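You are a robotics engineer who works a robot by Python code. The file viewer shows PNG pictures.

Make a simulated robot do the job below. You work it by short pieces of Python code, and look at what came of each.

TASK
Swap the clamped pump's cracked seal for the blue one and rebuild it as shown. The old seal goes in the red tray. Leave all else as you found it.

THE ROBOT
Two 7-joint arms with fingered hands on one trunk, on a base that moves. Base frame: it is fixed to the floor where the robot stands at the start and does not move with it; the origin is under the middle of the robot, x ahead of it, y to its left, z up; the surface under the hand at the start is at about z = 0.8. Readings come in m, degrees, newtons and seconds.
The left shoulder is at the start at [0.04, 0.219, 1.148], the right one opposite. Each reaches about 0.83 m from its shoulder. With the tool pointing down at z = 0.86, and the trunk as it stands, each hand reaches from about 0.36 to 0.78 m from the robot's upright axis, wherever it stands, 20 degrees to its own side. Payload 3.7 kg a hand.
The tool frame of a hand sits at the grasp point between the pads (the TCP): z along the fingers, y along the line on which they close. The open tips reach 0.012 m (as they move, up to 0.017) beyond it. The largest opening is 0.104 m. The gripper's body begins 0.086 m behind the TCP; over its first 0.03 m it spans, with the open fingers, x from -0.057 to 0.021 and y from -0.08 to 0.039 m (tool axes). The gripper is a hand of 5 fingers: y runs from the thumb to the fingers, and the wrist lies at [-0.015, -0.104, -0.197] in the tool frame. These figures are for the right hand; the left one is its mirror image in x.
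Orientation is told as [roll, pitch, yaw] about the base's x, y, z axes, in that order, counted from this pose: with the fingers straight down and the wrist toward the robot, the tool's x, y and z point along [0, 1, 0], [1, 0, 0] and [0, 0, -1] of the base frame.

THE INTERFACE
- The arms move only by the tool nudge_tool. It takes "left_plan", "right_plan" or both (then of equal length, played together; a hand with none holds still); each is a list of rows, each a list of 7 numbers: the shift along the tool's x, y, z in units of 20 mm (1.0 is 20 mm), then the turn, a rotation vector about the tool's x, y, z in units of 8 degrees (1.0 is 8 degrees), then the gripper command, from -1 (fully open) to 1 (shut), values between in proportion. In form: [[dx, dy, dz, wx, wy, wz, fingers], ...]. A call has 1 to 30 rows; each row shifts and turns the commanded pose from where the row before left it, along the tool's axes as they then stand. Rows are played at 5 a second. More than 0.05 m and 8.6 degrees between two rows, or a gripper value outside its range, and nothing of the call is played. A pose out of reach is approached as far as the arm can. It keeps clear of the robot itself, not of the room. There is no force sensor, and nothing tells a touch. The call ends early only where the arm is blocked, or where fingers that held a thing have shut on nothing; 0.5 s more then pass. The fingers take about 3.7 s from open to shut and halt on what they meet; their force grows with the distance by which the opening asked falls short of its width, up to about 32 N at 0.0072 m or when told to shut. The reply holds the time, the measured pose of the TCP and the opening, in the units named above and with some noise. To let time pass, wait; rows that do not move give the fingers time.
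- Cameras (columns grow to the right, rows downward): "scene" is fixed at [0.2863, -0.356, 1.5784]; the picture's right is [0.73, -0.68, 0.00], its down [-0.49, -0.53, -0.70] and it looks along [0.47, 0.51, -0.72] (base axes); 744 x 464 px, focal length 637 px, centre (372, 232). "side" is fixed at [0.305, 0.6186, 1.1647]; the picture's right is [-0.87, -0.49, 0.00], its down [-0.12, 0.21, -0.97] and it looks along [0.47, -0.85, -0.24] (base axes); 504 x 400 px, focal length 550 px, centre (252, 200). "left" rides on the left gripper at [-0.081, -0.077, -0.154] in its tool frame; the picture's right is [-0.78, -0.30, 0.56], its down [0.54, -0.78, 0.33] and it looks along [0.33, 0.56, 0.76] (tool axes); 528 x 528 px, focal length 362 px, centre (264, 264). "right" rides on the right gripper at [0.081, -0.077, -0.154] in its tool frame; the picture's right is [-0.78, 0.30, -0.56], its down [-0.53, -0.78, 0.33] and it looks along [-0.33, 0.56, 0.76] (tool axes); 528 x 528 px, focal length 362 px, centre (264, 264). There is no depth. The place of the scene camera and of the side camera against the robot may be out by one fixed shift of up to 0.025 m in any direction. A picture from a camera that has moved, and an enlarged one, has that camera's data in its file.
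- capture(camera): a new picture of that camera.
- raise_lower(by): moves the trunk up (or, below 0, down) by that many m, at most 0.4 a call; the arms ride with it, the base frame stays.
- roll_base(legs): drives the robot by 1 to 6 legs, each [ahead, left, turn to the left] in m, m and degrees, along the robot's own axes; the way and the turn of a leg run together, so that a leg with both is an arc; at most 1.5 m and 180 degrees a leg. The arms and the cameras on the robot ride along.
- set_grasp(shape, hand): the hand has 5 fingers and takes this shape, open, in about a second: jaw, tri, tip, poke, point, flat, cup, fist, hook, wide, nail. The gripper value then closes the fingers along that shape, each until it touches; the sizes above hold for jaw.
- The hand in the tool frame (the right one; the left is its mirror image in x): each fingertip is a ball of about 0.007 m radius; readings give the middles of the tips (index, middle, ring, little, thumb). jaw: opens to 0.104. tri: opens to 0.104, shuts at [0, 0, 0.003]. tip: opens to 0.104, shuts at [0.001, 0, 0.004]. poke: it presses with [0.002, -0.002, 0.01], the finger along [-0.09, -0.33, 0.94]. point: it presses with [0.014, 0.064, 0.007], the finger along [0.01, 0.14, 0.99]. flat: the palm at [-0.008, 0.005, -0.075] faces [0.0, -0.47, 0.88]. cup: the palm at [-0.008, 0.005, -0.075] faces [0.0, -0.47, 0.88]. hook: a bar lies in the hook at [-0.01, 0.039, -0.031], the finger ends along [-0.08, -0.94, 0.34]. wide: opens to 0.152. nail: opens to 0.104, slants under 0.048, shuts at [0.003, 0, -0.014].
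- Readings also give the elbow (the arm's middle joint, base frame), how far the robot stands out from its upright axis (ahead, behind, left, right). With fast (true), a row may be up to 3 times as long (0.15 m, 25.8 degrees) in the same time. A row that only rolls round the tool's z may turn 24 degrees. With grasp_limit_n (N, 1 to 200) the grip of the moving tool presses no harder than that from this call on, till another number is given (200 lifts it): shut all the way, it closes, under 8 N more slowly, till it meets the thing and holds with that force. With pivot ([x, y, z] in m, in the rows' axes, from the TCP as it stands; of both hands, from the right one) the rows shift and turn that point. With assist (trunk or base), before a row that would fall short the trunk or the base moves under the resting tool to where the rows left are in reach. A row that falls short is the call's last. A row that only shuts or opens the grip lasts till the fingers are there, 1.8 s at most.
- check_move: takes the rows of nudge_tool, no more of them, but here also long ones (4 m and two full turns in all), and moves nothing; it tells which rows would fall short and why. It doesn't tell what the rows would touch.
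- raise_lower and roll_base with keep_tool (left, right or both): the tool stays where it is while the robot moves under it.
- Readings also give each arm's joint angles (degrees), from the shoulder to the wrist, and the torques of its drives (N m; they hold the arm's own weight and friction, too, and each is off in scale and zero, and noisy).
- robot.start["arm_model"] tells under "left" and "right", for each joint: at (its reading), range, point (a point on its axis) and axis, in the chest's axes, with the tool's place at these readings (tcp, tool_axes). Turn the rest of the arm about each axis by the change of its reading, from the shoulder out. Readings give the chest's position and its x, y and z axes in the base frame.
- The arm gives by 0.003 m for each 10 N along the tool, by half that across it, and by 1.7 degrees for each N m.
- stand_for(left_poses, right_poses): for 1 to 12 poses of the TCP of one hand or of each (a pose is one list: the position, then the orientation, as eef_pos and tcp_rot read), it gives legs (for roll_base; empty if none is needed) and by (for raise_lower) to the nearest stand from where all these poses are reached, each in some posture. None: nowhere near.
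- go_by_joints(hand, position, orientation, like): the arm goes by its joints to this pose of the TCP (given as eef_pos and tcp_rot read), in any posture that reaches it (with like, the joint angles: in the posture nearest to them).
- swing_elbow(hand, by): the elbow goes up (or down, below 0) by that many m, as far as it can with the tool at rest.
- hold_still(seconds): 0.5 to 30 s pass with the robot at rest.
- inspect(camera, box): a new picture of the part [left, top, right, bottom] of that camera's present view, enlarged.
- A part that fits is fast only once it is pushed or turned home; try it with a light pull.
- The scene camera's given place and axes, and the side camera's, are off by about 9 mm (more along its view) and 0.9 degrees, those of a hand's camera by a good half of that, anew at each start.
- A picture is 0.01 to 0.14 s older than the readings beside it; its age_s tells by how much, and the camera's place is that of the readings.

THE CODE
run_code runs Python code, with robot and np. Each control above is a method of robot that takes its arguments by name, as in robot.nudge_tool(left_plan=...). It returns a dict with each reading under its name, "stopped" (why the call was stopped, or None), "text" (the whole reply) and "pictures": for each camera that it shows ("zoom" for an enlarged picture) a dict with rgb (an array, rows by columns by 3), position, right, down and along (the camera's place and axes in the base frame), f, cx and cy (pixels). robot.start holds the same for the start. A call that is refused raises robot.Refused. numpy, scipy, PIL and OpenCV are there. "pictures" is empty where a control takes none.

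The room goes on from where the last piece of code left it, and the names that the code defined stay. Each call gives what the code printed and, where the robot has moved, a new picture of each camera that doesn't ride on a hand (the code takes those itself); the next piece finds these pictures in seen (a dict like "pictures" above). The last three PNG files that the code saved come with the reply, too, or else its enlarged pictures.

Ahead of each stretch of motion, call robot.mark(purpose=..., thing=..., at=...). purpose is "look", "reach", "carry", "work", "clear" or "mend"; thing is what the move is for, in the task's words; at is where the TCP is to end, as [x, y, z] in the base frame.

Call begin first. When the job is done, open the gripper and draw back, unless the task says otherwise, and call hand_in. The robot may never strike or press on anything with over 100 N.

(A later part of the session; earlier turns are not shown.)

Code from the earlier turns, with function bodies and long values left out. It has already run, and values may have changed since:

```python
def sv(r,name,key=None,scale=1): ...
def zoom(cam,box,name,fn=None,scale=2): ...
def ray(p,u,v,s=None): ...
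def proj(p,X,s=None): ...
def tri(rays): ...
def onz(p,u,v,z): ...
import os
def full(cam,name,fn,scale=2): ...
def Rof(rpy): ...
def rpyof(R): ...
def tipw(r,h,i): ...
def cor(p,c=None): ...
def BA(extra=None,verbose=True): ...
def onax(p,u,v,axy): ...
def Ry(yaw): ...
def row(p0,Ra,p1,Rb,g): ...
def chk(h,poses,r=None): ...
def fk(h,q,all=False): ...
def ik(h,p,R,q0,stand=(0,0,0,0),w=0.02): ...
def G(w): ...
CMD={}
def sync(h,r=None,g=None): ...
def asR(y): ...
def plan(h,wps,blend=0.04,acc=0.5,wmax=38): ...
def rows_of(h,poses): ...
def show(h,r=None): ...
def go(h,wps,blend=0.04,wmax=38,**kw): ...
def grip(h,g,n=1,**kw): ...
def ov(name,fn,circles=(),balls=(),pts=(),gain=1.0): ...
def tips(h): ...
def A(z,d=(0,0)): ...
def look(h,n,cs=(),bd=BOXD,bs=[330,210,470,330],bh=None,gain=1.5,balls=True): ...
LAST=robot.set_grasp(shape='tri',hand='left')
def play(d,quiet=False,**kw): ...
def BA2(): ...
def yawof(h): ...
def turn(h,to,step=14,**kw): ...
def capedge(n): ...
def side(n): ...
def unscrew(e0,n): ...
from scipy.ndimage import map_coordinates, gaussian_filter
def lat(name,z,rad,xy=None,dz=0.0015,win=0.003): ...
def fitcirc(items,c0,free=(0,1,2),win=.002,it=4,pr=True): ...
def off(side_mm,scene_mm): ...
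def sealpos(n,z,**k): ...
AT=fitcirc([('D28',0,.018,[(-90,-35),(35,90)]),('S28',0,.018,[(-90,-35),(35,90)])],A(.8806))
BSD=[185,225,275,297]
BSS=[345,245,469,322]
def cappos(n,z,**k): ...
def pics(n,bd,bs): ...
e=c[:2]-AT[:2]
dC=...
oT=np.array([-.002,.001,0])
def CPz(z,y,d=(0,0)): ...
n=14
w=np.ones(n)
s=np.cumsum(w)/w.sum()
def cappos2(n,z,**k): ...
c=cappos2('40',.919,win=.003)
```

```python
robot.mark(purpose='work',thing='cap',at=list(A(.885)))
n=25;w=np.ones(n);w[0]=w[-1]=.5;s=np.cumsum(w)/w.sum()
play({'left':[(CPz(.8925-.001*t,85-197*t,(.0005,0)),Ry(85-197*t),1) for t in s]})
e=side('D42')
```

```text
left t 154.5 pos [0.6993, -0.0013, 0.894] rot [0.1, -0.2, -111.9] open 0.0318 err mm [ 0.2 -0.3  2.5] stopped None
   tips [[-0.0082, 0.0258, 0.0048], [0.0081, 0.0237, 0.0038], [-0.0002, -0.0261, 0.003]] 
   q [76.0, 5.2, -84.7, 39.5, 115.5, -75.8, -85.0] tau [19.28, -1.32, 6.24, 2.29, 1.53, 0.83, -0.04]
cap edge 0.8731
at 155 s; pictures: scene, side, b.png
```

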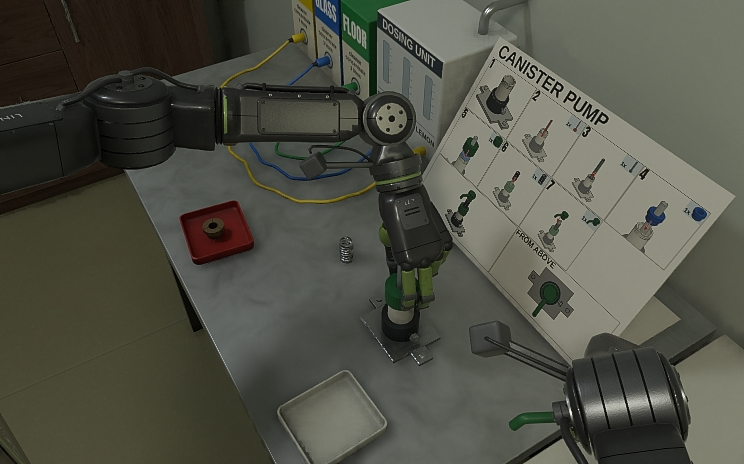

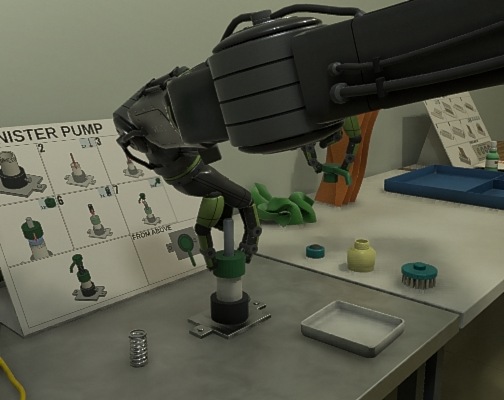

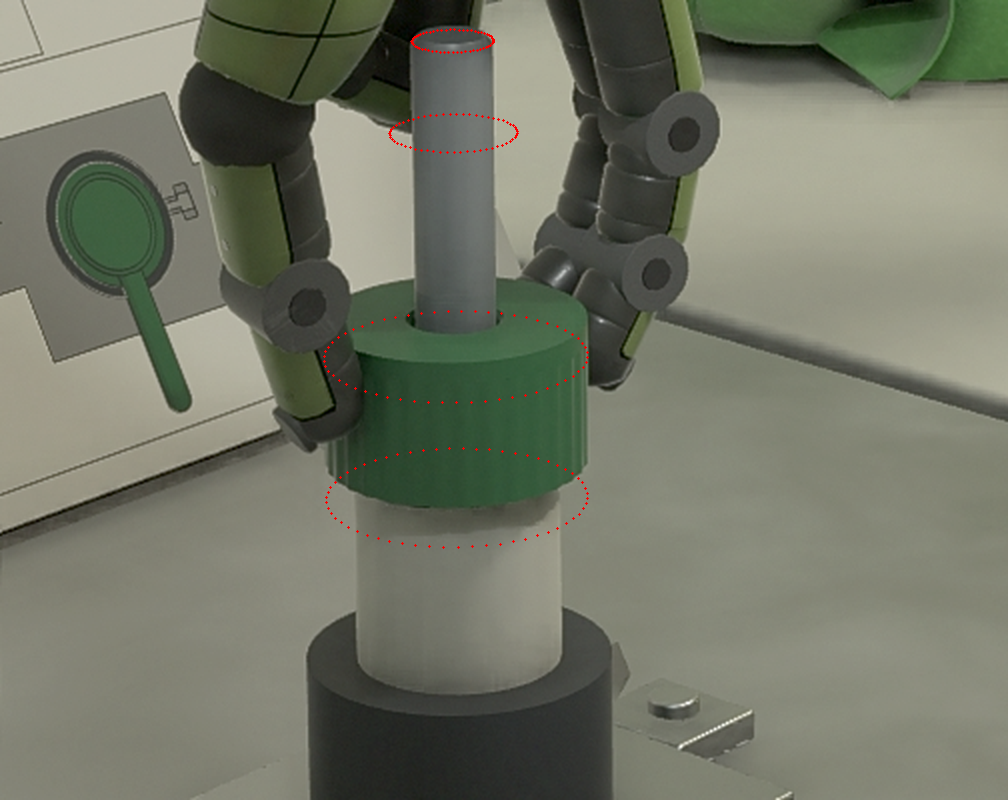

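```python
dK=(.0002,.0002)
def screw(e0,n,to=-112,fr=85):
    z=e0+.019
    play({'left':[(A(z,dK),CMD['left'][1],G(.06))]*2},quiet=True)
    turn('left',fr,20,quiet=True)
    grip('left',1,2,quiet=True)
    m=int(np.ceil((fr-12-to)/14));w=np.ones(m+1);w[-1]=.5;ys=fr-12+(to-fr+12)*np.cumsum(w)/w.sum()
    play({'left':[(A(z-.0007,dK),Ry(fr-4),1),(A(z-.0014,dK),Ry(fr-12),1)]+[(A(z-.0014,dK),Ry(y),1) for y in ys]})
    return side(n)
for i in range(3):
    e1=screw(e,'D43%d'%i);de=e-e1;e=e1
    if not .0013<de<.0024: break
```

```text
left t 164.9 pos [0.6952, -0.001, 0.8912] rot [0.0, -0.5, -112.0] open 0.0317 err mm [-1.5  0.5  0.5] stopped None
   tips [[-0.0086, 0.0235, 0.004], [0.011, 0.0244, 0.0039], [0.0012, -0.0271, 0.0032]] 
   q [75.7, 6.3, -85.0, 41.6, 115.6, -75.0, -84.6] tau [18.75, -1.35, 5.71, 2.06, 1.42, -0.4, 0.14]
cap edge 0.8713
left t 175.2 pos [0.6965, -0.002, 0.8889] rot [0.2, -0.4, -111.6] open 0.0306 err mm [-0.2 -0.5  0. ] stopped None
   tips [[-0.0094, 0.0243, 0.0045], [0.0089, 0.0233, 0.0036], [0.0012, -0.0274, 0.0027]] 
   q [75.6, 6.4, -85.2, 41.8, 115.7, -74.3, -84.4] tau [19.07, -1.13, 6.36, 3.55, 2.07, -0.79, 0.28]
cap edge 0.8694
left t 185.6 pos [0.6953, -0.003, 0.8862] rot [-0.3, -0.4, -112.1] open 0.0313 err mm [-1.4 -1.5 -0.8] stopped None
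   tips [[-0.0093, 0.0242, 0.0039], [0.0105, 0.024, 0.0041], [-0.0004, -0.0272, 0.0025]] 
   q [75.4, 5.3, -85.4, 39.5, 116.1, -75.3, -85.7] tau [19.04, -1.57, 6.48, 2.41, 1.84, -0.61, 0.19]
cap edge 0.8675
at 186 s; pictures: scene, side, b.png
```

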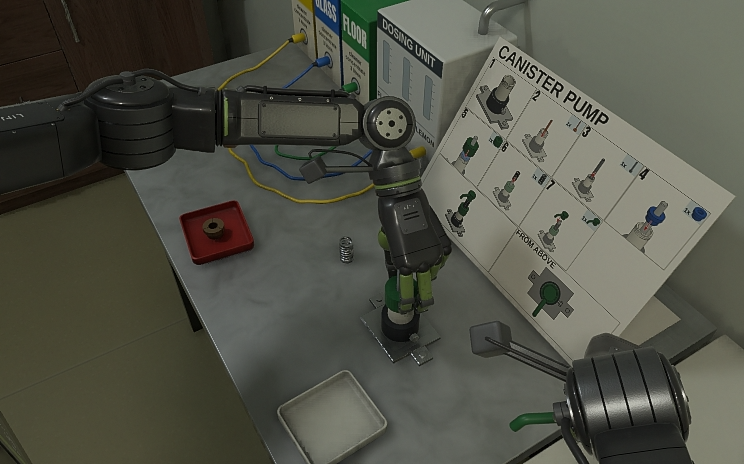

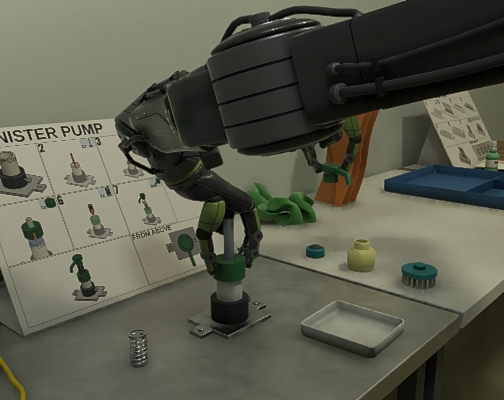

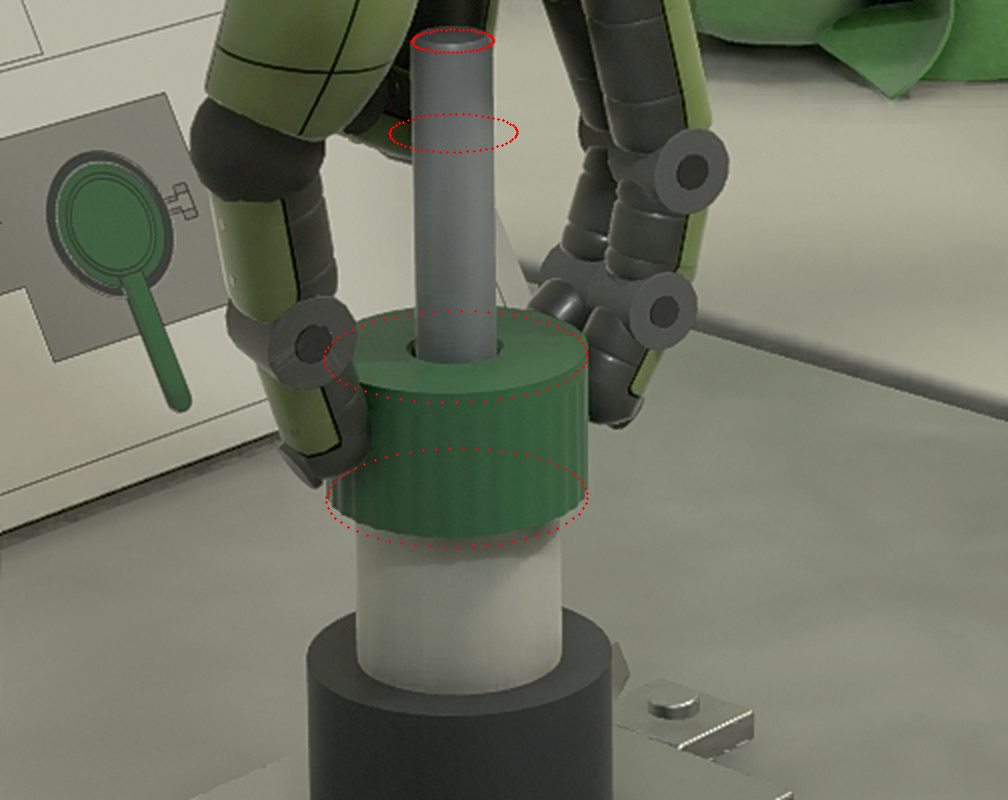

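```python
e=screw(e,'D44',to=-30,fr=70)
zoom('left',[240,260,350,370],'H44','a.png');ov('H44','a.png',gain=1.5)
for i in range(4):
    play({'left':[(CMD['left'][0],Ry(yawof('left')-3.5*k),1) for k in (1,2)]})
    lag=LAST['left_tcp_rot'][2]-yawof('left');print('cmd',round(yawof('left'),1),'lag',round(lag,2));e=side('D45')
    if lag>1.0 or abs(LAST['left_joint torques'][6])>.5: break
zoom('left',[240,260,350,370],'H45','c.png');ov('H45','c.png',gain=1.5)
```

```text
left t 194.6 pos [0.6959, -0.0018, 0.8858] rot [0.0, -0.1, -30.2] open 0.0312 err mm [-0.8 -0.3  0.7] stopped None
   tips [[-0.0096, 0.0255, 0.0036], [0.0091, 0.0249, 0.0045], [0.001, -0.0259, 0.0028]] 
   q [81.5, 20.4, -101.9, 87.7, 51.8, -48.5, 54.0] tau [15.91, -0.71, 8.32, 1.72, 0.2, 0.9, 0.12]
cap edge 0.8669
left t 195.6 pos [0.6959, -0.0014, 0.8857] rot [0.1, -0.3, -37.2] open 0.0312 err mm [-0.8  0.1  0.6] stopped None
   tips [[-0.0095, 0.0253, 0.0049], [0.0091, 0.0251, 0.0042], [0.001, -0.0259, 0.0028]] 
   q [82.0, 21.4, -102.4, 86.7, 57.2, -43.7, 43.7] tau [15.63, -0.22, 7.87, 2.13, 0.36, 0.77, 0.21]
cmd -37.0 lag -0.2
cap edge 0.8668
left t 196.3 pos [0.6963, -0.0013, 0.8856] rot [-0.1, -0.3, -44.2] open 0.0316 err mm [-0.4  0.2  0.5] stopped None
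   tips [[-0.0095, 0.0253, 0.0049], [0.0104, 0.0241, 0.0036], [-0.0002, -0.026, 0.0034]] 
   q [82.4, 21.8, -102.8, 84.6, 65.1, -39.7, 31.0] tau [15.88, -0.2, 7.89, 1.46, 0.5, 0.87, 0.15]
cmd -44.0 lag -0.2
cap edge 0.8668
left t 196.9 pos [0.699, -0.0002, 0.8865] rot [0.1, -0.2, -50.8] open 0.0316 err mm [2.3 1.3 1.4] stopped None
   tips [[-0.0091, 0.0252, 0.0036], [0.0104, 0.0241, 0.0036], [-0.0009, -0.0272, 0.0029]] 
   q [83.3, 21.6, -104.0, 82.4, 73.8, -36.7, 18.4] tau [16.13, -0.89, 7.96, 1.55, 0.73, 0.75, 0.17]
cmd -51.0 lag 0.2
cap edge 0.8667
left t 197.8 pos [0.6995, -0.0002, 0.8865] rot [0.1, -0.6, -57.8] open 0.0316 err mm [2.8 1.3 1.4] stopped None
   tips [[-0.008, 0.0258, 0.0048], [0.0104, 0.0232, 0.0042], [-0.0032, -0.0273, 0.0025]] 
   q [82.1, 21.7, -102.2, 79.4, 83.8, -36.2, 2.2] tau [16.01, -1.07, 8.13, 2.09, 0.94, 0.68, 0.15]
cmd -58.0 lag 0.2
cap edge 0.8666
at 198 s; pictures: scene, side, a.png, b.png, c.png
```

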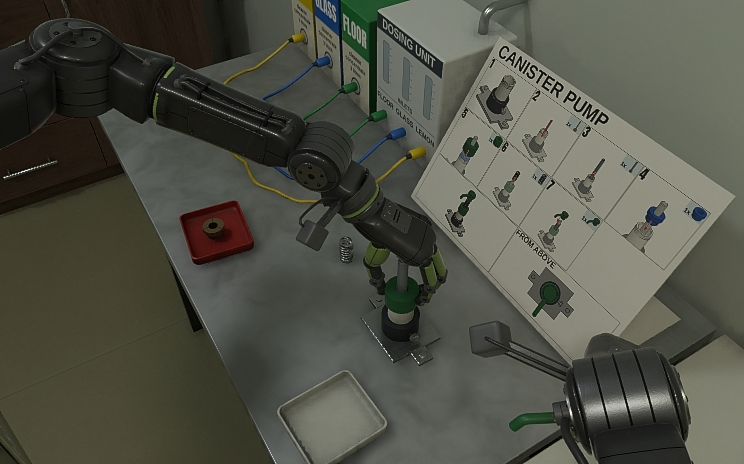

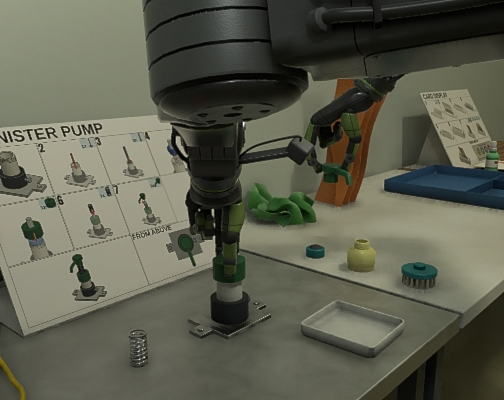

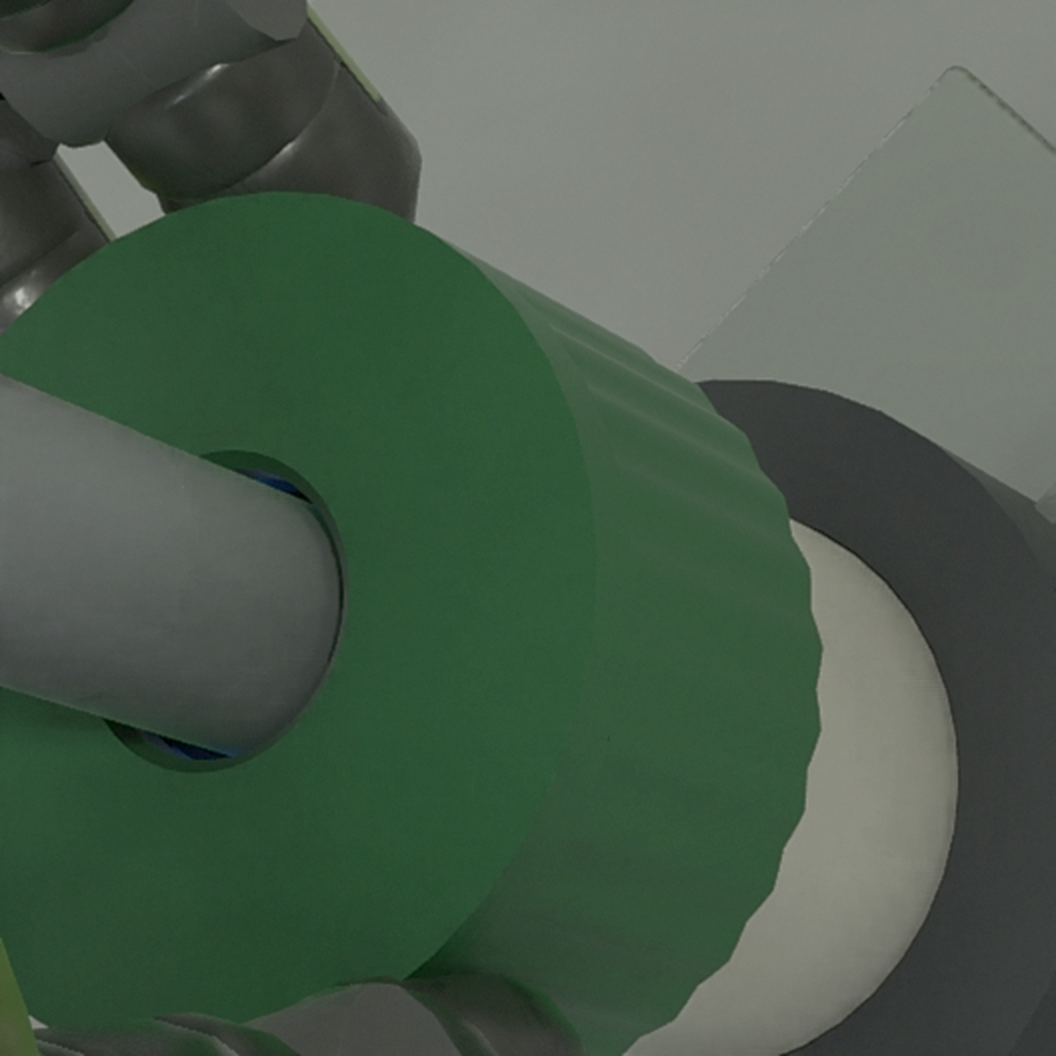

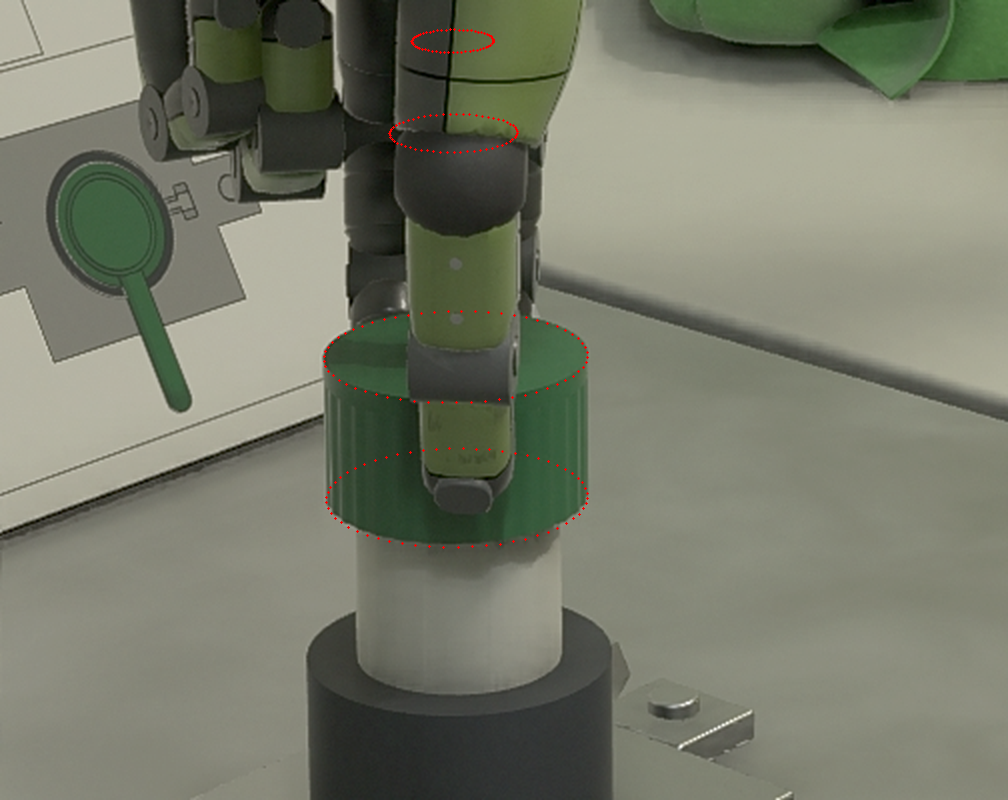

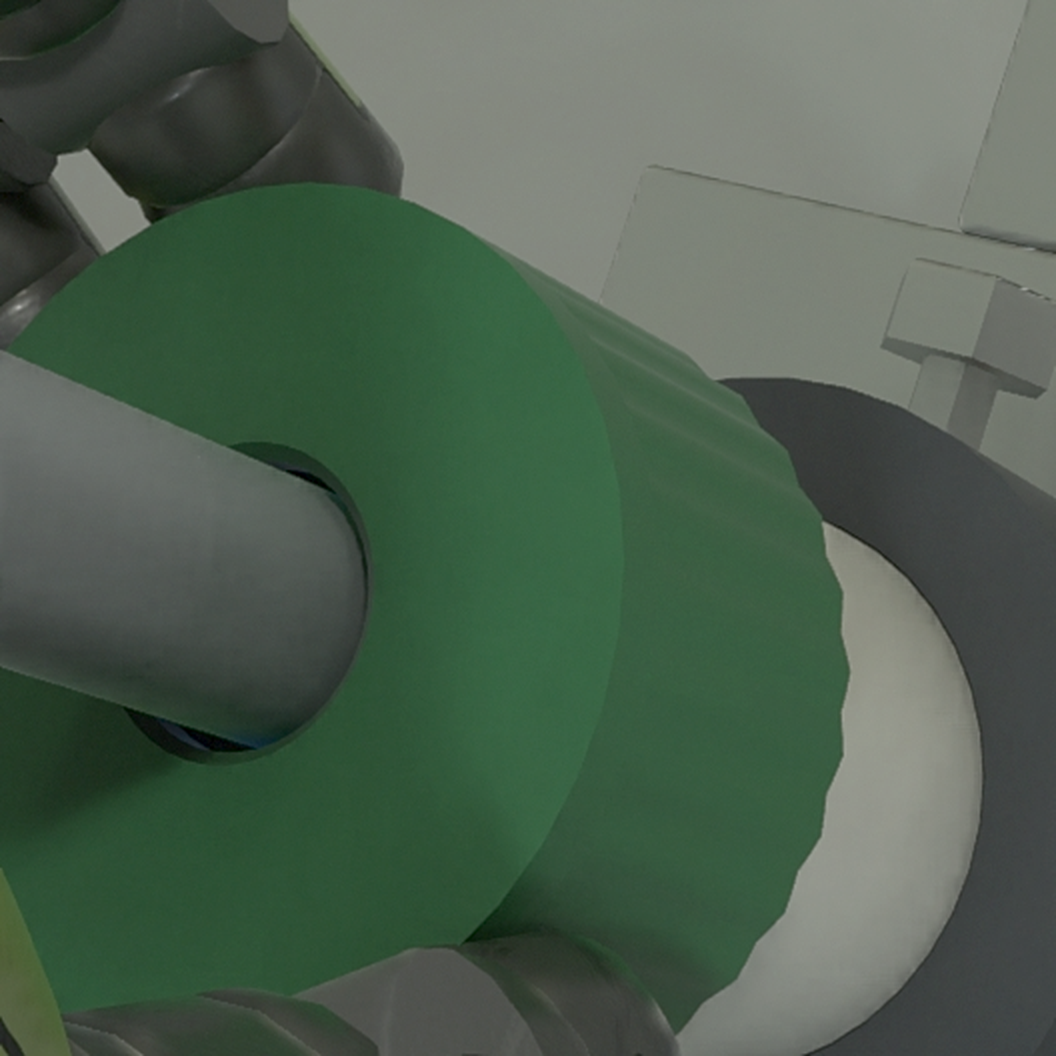

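```python
def ribs(n):
    p=zoom('side',[190,240,274,307],n,'z.png');os.remove('z.png');q=cor(p);az=np.arctan2(*(AT[:2]-q['position'][:2])[::-1])
    a=np.arange(205,255,.25);im=p['rgb'][...,1].astype(float);pf=0
    for z in np.linspace(.869,.886,30):
        uv=proj(q,np.c_[AT[0]+.0228*np.cos(np.radians(a)+az),AT[1]+.0228*np.sin(np.radians(a)+az),0*a+z],1);pf=pf+map_coordinates(im,[uv[:,1],uv[:,0]],order=1)/30
    pf=pf-gaussian_filter(pf,24);f=(pf*np.hanning(len(a))*np.exp(2j*np.pi*a/10)).sum();print('rib phase deg',round(np.angle(f)/2/np.pi*10,2),'amp',round(abs(f),1));return np.angle(f)/2/np.pi*10
ph=ribs('r0')
for i in range(4):
    play({'left':[(CMD['left'][0],Ry(yawof('left')-3*k),1) for k in (1,2)]})
    p2=ribs('r1');dph=(ph-p2+2)%10-2;ph=p2;print('cmd',round(yawof('left'),1),'cap turned',round(dph,1))
    if dph<1.5: break
e=side('D46');zoom('left',[240,260,350,370],'H46','c.png');ov('H46','c.png',gain=1.5)
```

```text
rib phase deg -3.34 amp 82.8
left t 198.7 pos [0.698, 0.0001, 0.8866] rot [0.1, -0.2, -63.7] open 0.0314 err mm [1.3 1.6 1.5] stopped None
   tips [[-0.0086, 0.0251, 0.0046], [0.0099, 0.0242, 0.0044], [-0.0025, -0.0277, 0.0034]] 
   q [80.8, 21.2, -99.7, 76.6, 90.9, -38.4, -10.7] tau [16.79, -1.27, 8.48, 3.55, 1.16, 0.66, 0.07]
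rib phase deg 0.62 amp 73.8
cmd -64.0 cap turned 6.0
left t 199.5 pos [0.698, -0.0, 0.8864] rot [0.2, -0.5, -69.5] open 0.0314 err mm [1.3 1.5 1.3] stopped None
   tips [[-0.0086, 0.0251, 0.0046], [0.0099, 0.0242, 0.0044], [-0.0026, -0.0271, 0.0034]] 
   q [79.0, 20.9, -96.7, 73.9, 96.4, -41.1, -22.6] tau [15.88, -1.35, 7.97, 3.33, 1.41, 0.13, -0.05]
rib phase deg -3.23 amp 73.6
cmd -70.0 cap turned 3.8
left t 200.3 pos [0.6993, -0.0007, 0.8861] rot [0.2, -0.1, -75.1] open 0.0314 err mm [2.6 0.8 1. ] stopped None
   tips [[-0.0088, 0.0254, 0.0043], [0.0091, 0.0235, 0.0037], [-0.0045, -0.026, 0.0031]] 
   q [77.6, 19.7, -93.8, 70.3, 100.9, -45.2, -33.1] tau [17.96, -1.31, 7.77, 3.15, 1.25, -0.14, -0.14]
rib phase deg 3.79 amp 86.8
cmd -76.0 cap turned 3.0
left t 201.1 pos [0.6994, -0.0009, 0.8861] rot [0.4, -0.2, -80.7] open 0.0314 err mm [2.7 0.6 1. ] stopped None
   tips [[-0.007, 0.025, 0.0039], [0.0115, 0.0232, 0.0045], [-0.0045, -0.026, 0.0031]] 
   q [77.6, 18.5, -93.3, 67.0, 106.2, -48.0, -42.7] tau [17.44, -0.88, 7.86, 3.48, 1.21, 0.06, -0.35]
rib phase deg 1.67 amp 68.1
cmd -82.0 cap turned 2.1
cap edge 0.8664
at 201 s; pictures: scene, side, b.png, c.png
```

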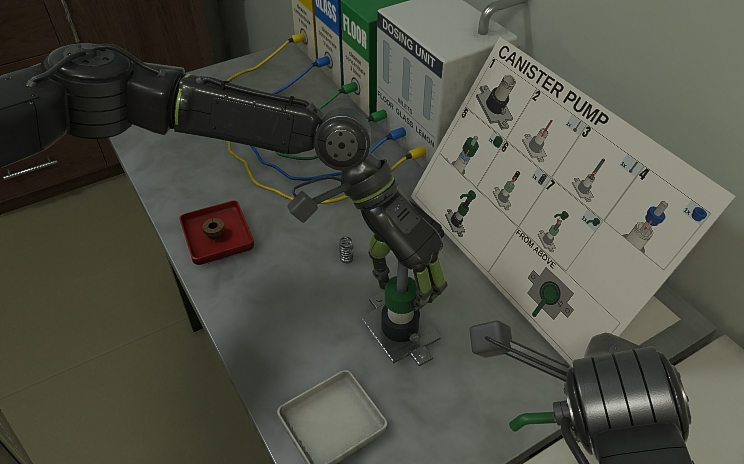

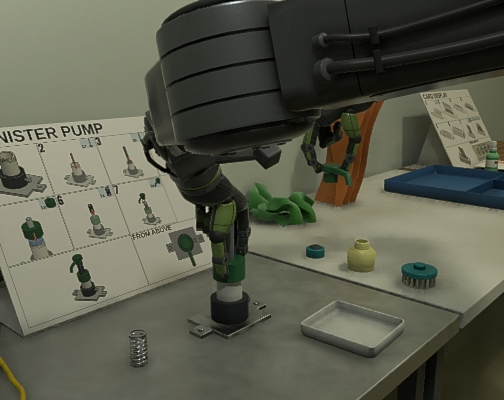

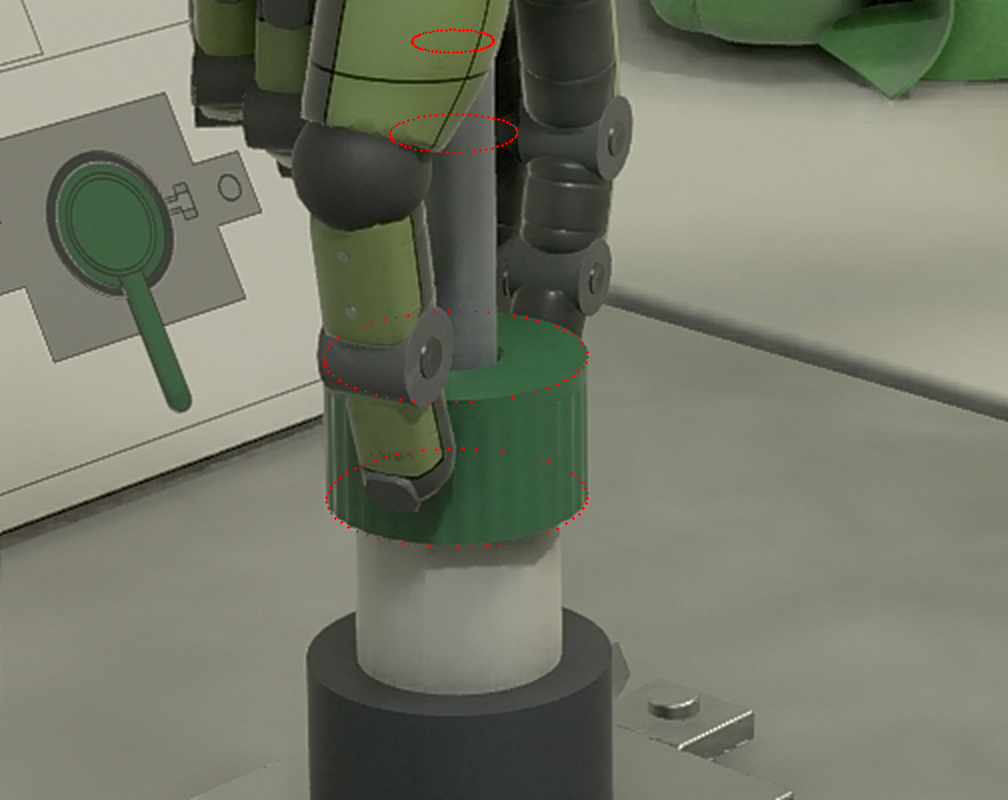

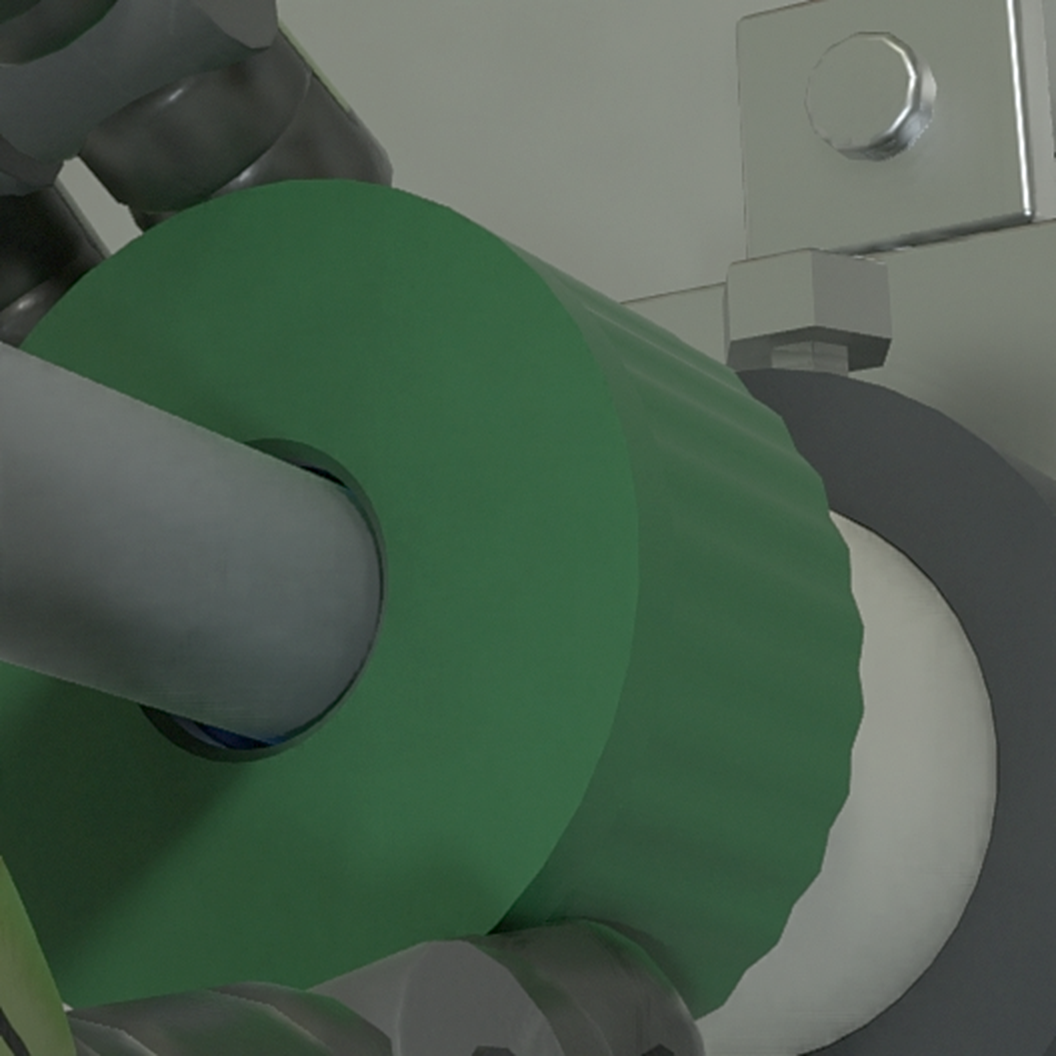

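```python
for i in range(2):
    play({'left':[(CMD['left'][0],Ry(yawof('left')-3*k),1) for k in (1,2)]})
    p2=ribs('r1');dph=(ph-p2+2)%10-2;ph=p2;print('cmd',round(yawof('left'),1),'cap turned',round(dph,1))
    if dph<1.6: break
e=side('D47')
zoom('side',[95,312,185,384],'Dsp');zoom('scene',[285,210,409,287],'Ssp',scale=1.5);os.remove('z.png')
sp=fitcirc([('Dsp',0,.011,[(-90,90)]),('Ssp',0,.011,[(-90,90)])],[.7312,.1525,.8425],win=.002)
ov('Dsp','a.png',[(sp,.011),(sp-[0,0,.04],.011)],gain=1.5);ov('Ssp','c.png',[(sp,.011),(sp-[0,0,.04],.011)],gain=1.5)
```

```text
left t 201.8 pos [0.6997, -0.001, 0.886] rot [0.6, -0.4, -86.1] open 0.031 err mm [3.  0.5 0.9] stopped None
   tips [[-0.0085, 0.025, 0.0041], [0.0115, 0.0232, 0.0045], [-0.0049, -0.027, 0.0028]] 
   q [76.5, 17.1, -90.9, 63.4, 108.8, -52.2, -51.3] tau [16.66, -1.53, 6.96, 3.67, 1.29, -0.76, -0.53]
rib phase deg -1.54 amp 72.3
cmd -88.0 cap turned 3.2
left t 202.5 pos [0.701, -0.0024, 0.8854] rot [0.3, -0.2, -91.7] open 0.0309 err mm [ 4.3 -0.9  0.3] stopped None
   tips [[-0.009, 0.0256, 0.0041], [0.0096, 0.0223, 0.0034], [-0.0055, -0.0271, 0.0029]] 
   q [75.8, 15.0, -88.9, 58.7, 111.2, -57.3, -59.4] tau [17.35, -1.82, 6.96, 4.06, 1.49, -1.28, -0.63]
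rib phase deg -3.11 amp 71.5
cmd -94.0 cap turned 1.6
cap edge 0.8663
centre [0.7322 0.1531 0.8408] n 62 med res mm 0.073
at 203 s; pictures: scene, side, b.png, a.png, c.png
```

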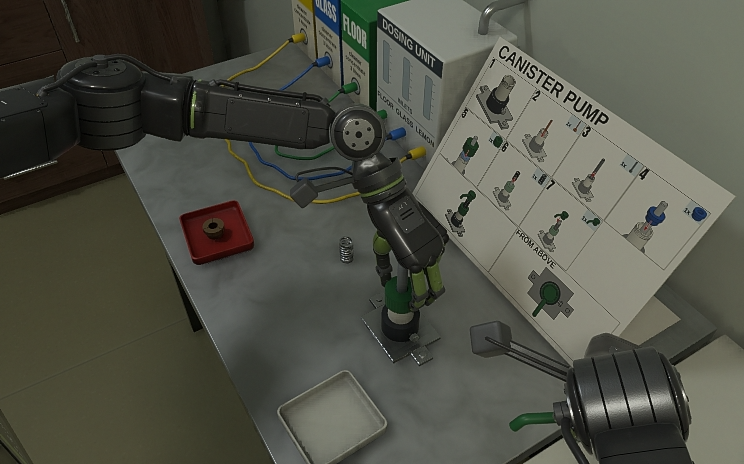

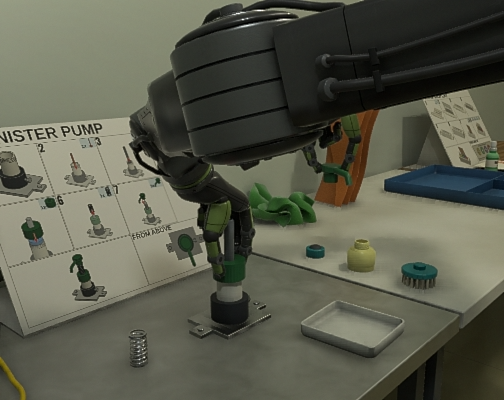

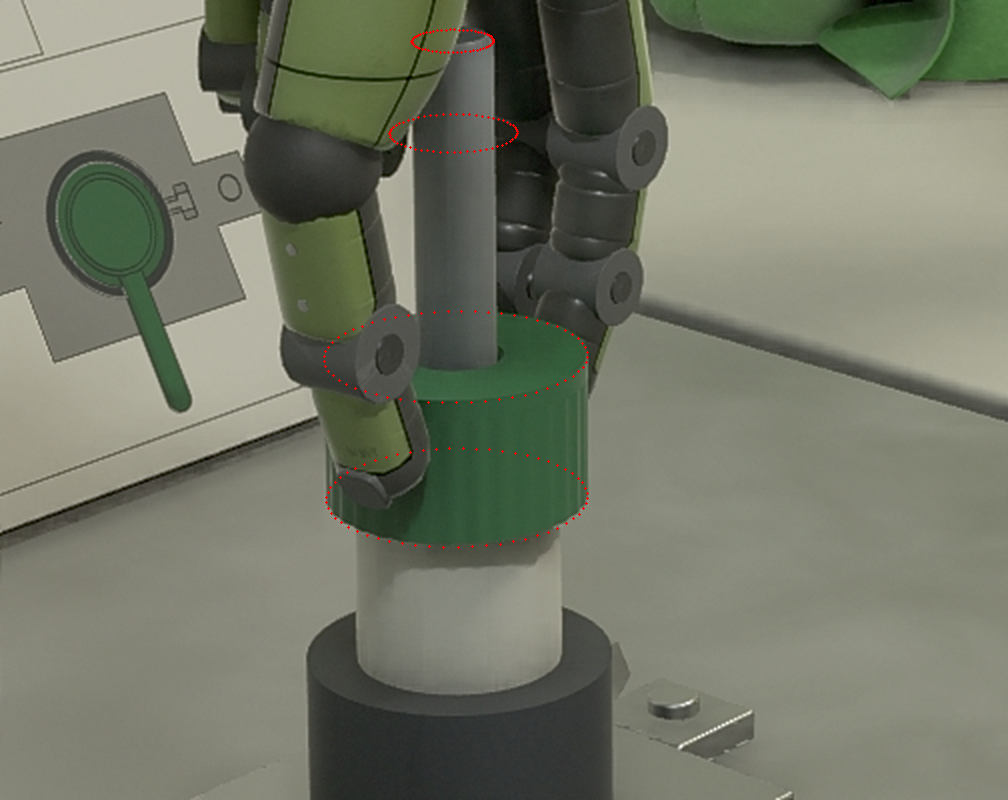

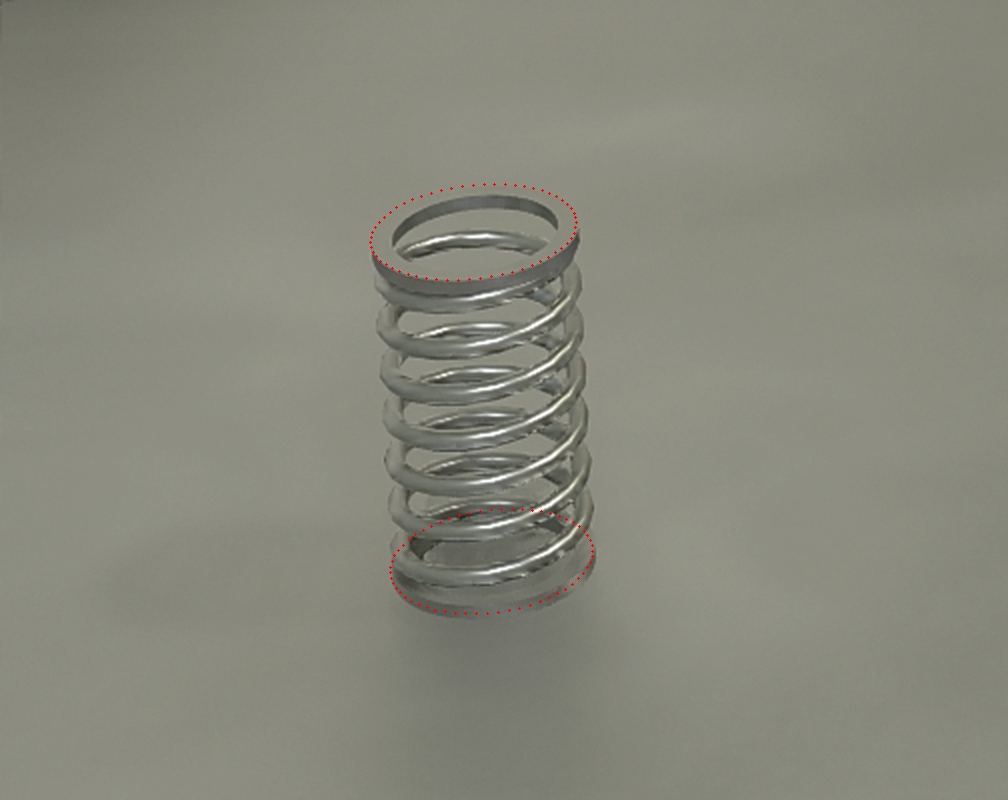

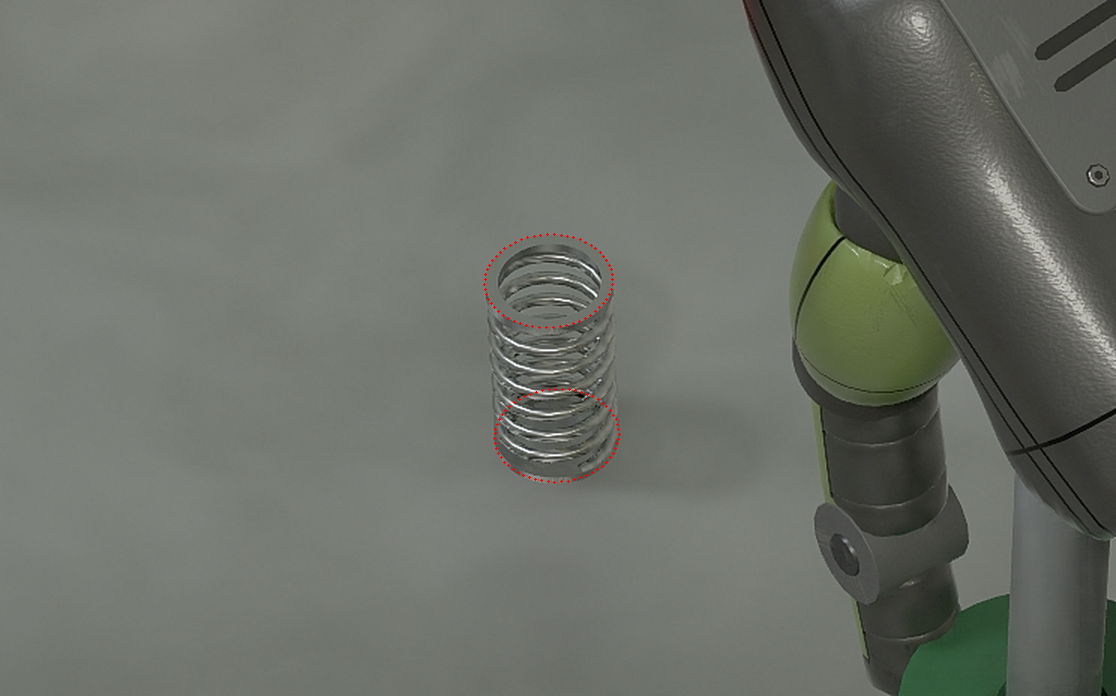

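```python
robot.mark(purpose='clear',thing='cap',at=list(A(.98)))
grip('left',G(.06),1,quiet=True)
SG=np.array([sp[0]+.001,sp[1]-.0006,.8328])
robot.mark(purpose='reach',thing='spring',at=list(SG))
go('left',[(A(.93,dK),-94,.08),(A(.995,dK),-80,.12),(SG+[-.005,-.02,.155],-45,.17,G(.046)),(SG+[0,0,.05],-20,.17,G(.04)),(SG,-20,.07,G(.036))],blend=[0,.02,.04,.02])
look('left','48',[(sp,.011)],bd=[80,290,190,390],bs=[285,210,440,330])
```

```text
left t 208.8 pos [0.7315, 0.1532, 0.8332] rot [-0.2, 0.2, -19.9] open 0.0354 err mm [-1.7  0.7  0.4] stopped None
   tips [[-0.0084, 0.0249, 0.0037], [0.0087, 0.0247, 0.0045], [-0.0001, -0.0259, 0.0034]] 
   q [78.2, 35.5, -106.2, 83.4, 51.8, -37.3, 50.9] tau [16.25, 1.47, 7.61, 0.08, -0.14, 0.45, 0.01]
at 209 s; pictures: scene, side, a.png, b.png, c.png
```

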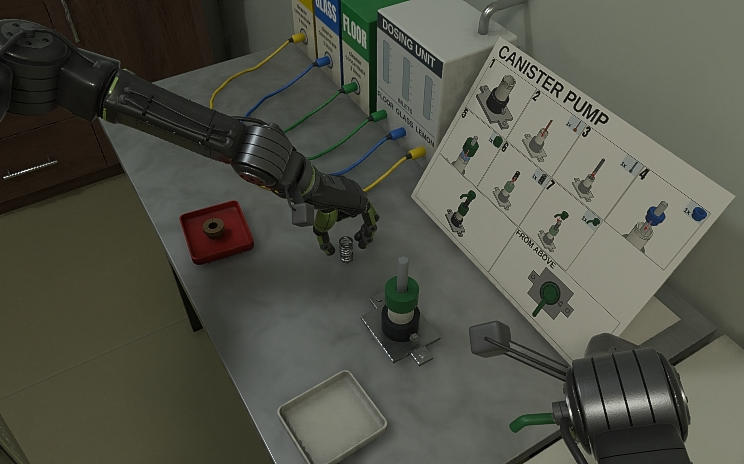

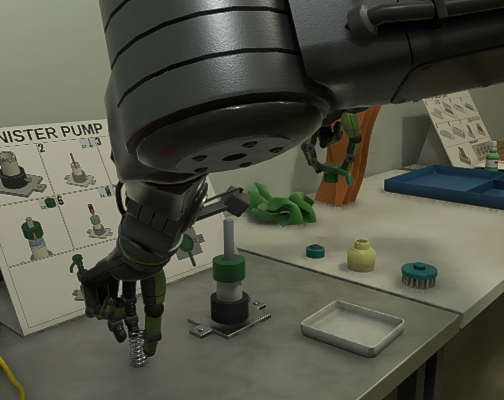

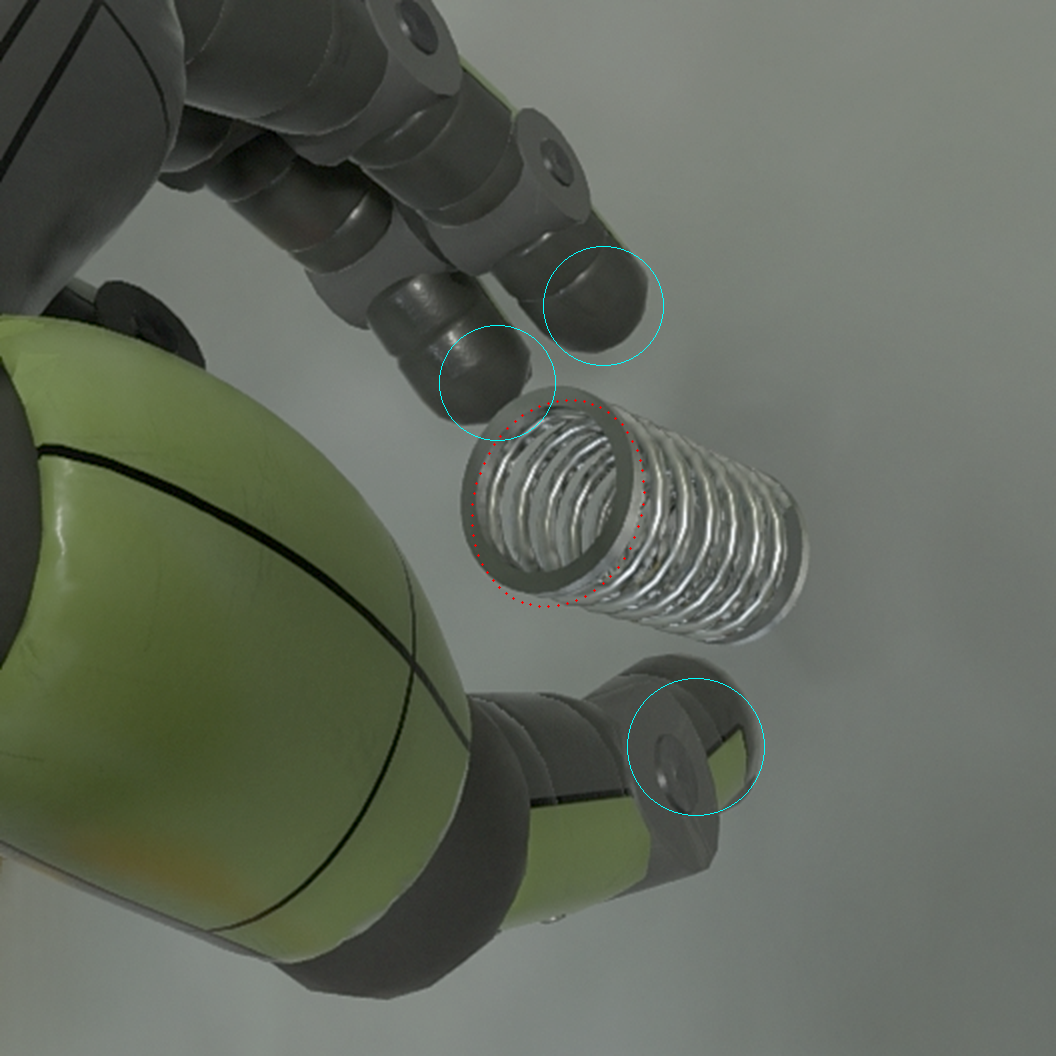

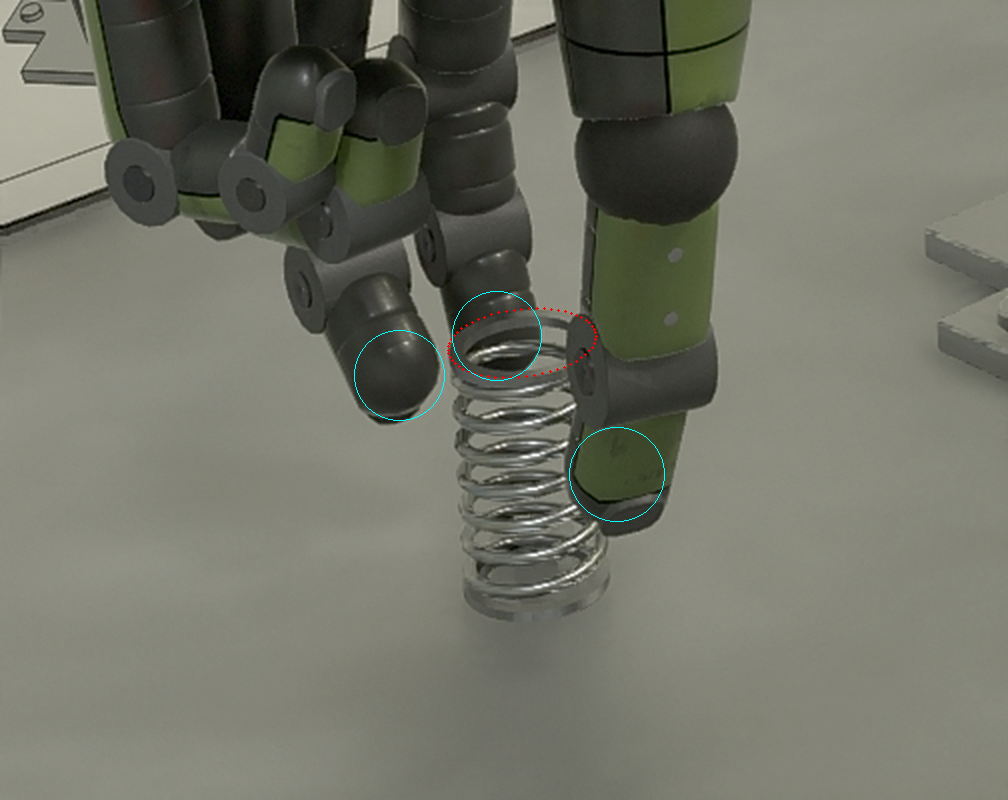

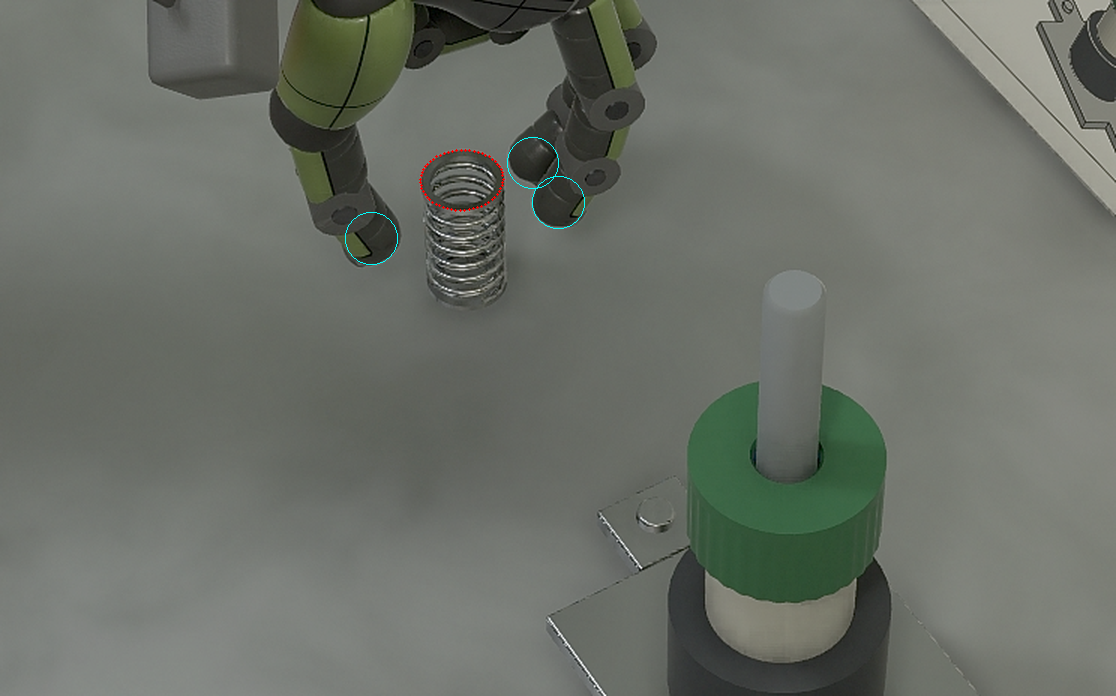

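```python
SG=SG+[.0007,-.0015,0]
play({'left':[(SG,Ry(-20),G(.031))]+[(SG,Ry(-20),1)]*2},grasp_limit_n=9)
assert .008<LAST['left_opening']<.024
robot.mark(purpose='carry',thing='spring',at=list(A(.924)))
dS=np.array([.0012,0.0])
go('left',[(SG+[0,0,.04],-20,.07),(SG+[-.005,-.025,.175],-20,.16),(A(1.006,dS),-20,.13),(A(.989,dS),-20,.04)],blend=[.02,.04,.008])
look('left','49',[(A(.9492),.007),(A(.997),.011),(A(.957),.011)],bd=[185,175,275,247],bs=[345,210,469,287],balls=False)
```

```text
left t 210.8 pos [0.7328, 0.1498, 0.8328] rot [-0.2, 0.2, -19.9] open 0.0147 err mm [-1.1 -1.2  0. ] stopped None
   tips [[-0.0091, 0.0118, 0.0045], [0.0077, 0.0146, 0.0036], [-0.0003, -0.0151, 0.0038]] 
   q [78.1, 35.1, -106.1, 83.2, 51.7, -37.5, 51.0] tau [16.56, 1.98, 7.73, 0.56, -0.24, 0.39, 0.09]
left t 214.4 pos [0.697, -0.0035, 0.9906] rot [-0.1, 0.2, -19.9] open 0.0144 err mm [-0.7 -1.8  1.6] stopped None
   tips [[-0.0091, 0.0118, 0.0045], [0.0093, 0.0139, 0.0037], [-0.0013, -0.015, 0.0029]] 
   q [95.6, 19.7, -101.6, 93.1, 61.4, -59.9, 64.5] tau [17.21, 1.99, 8.14, -1.06, -0.45, 0.27, 0.08]
at 214 s; pictures: scene, side, a.png, b.png, c.png
```

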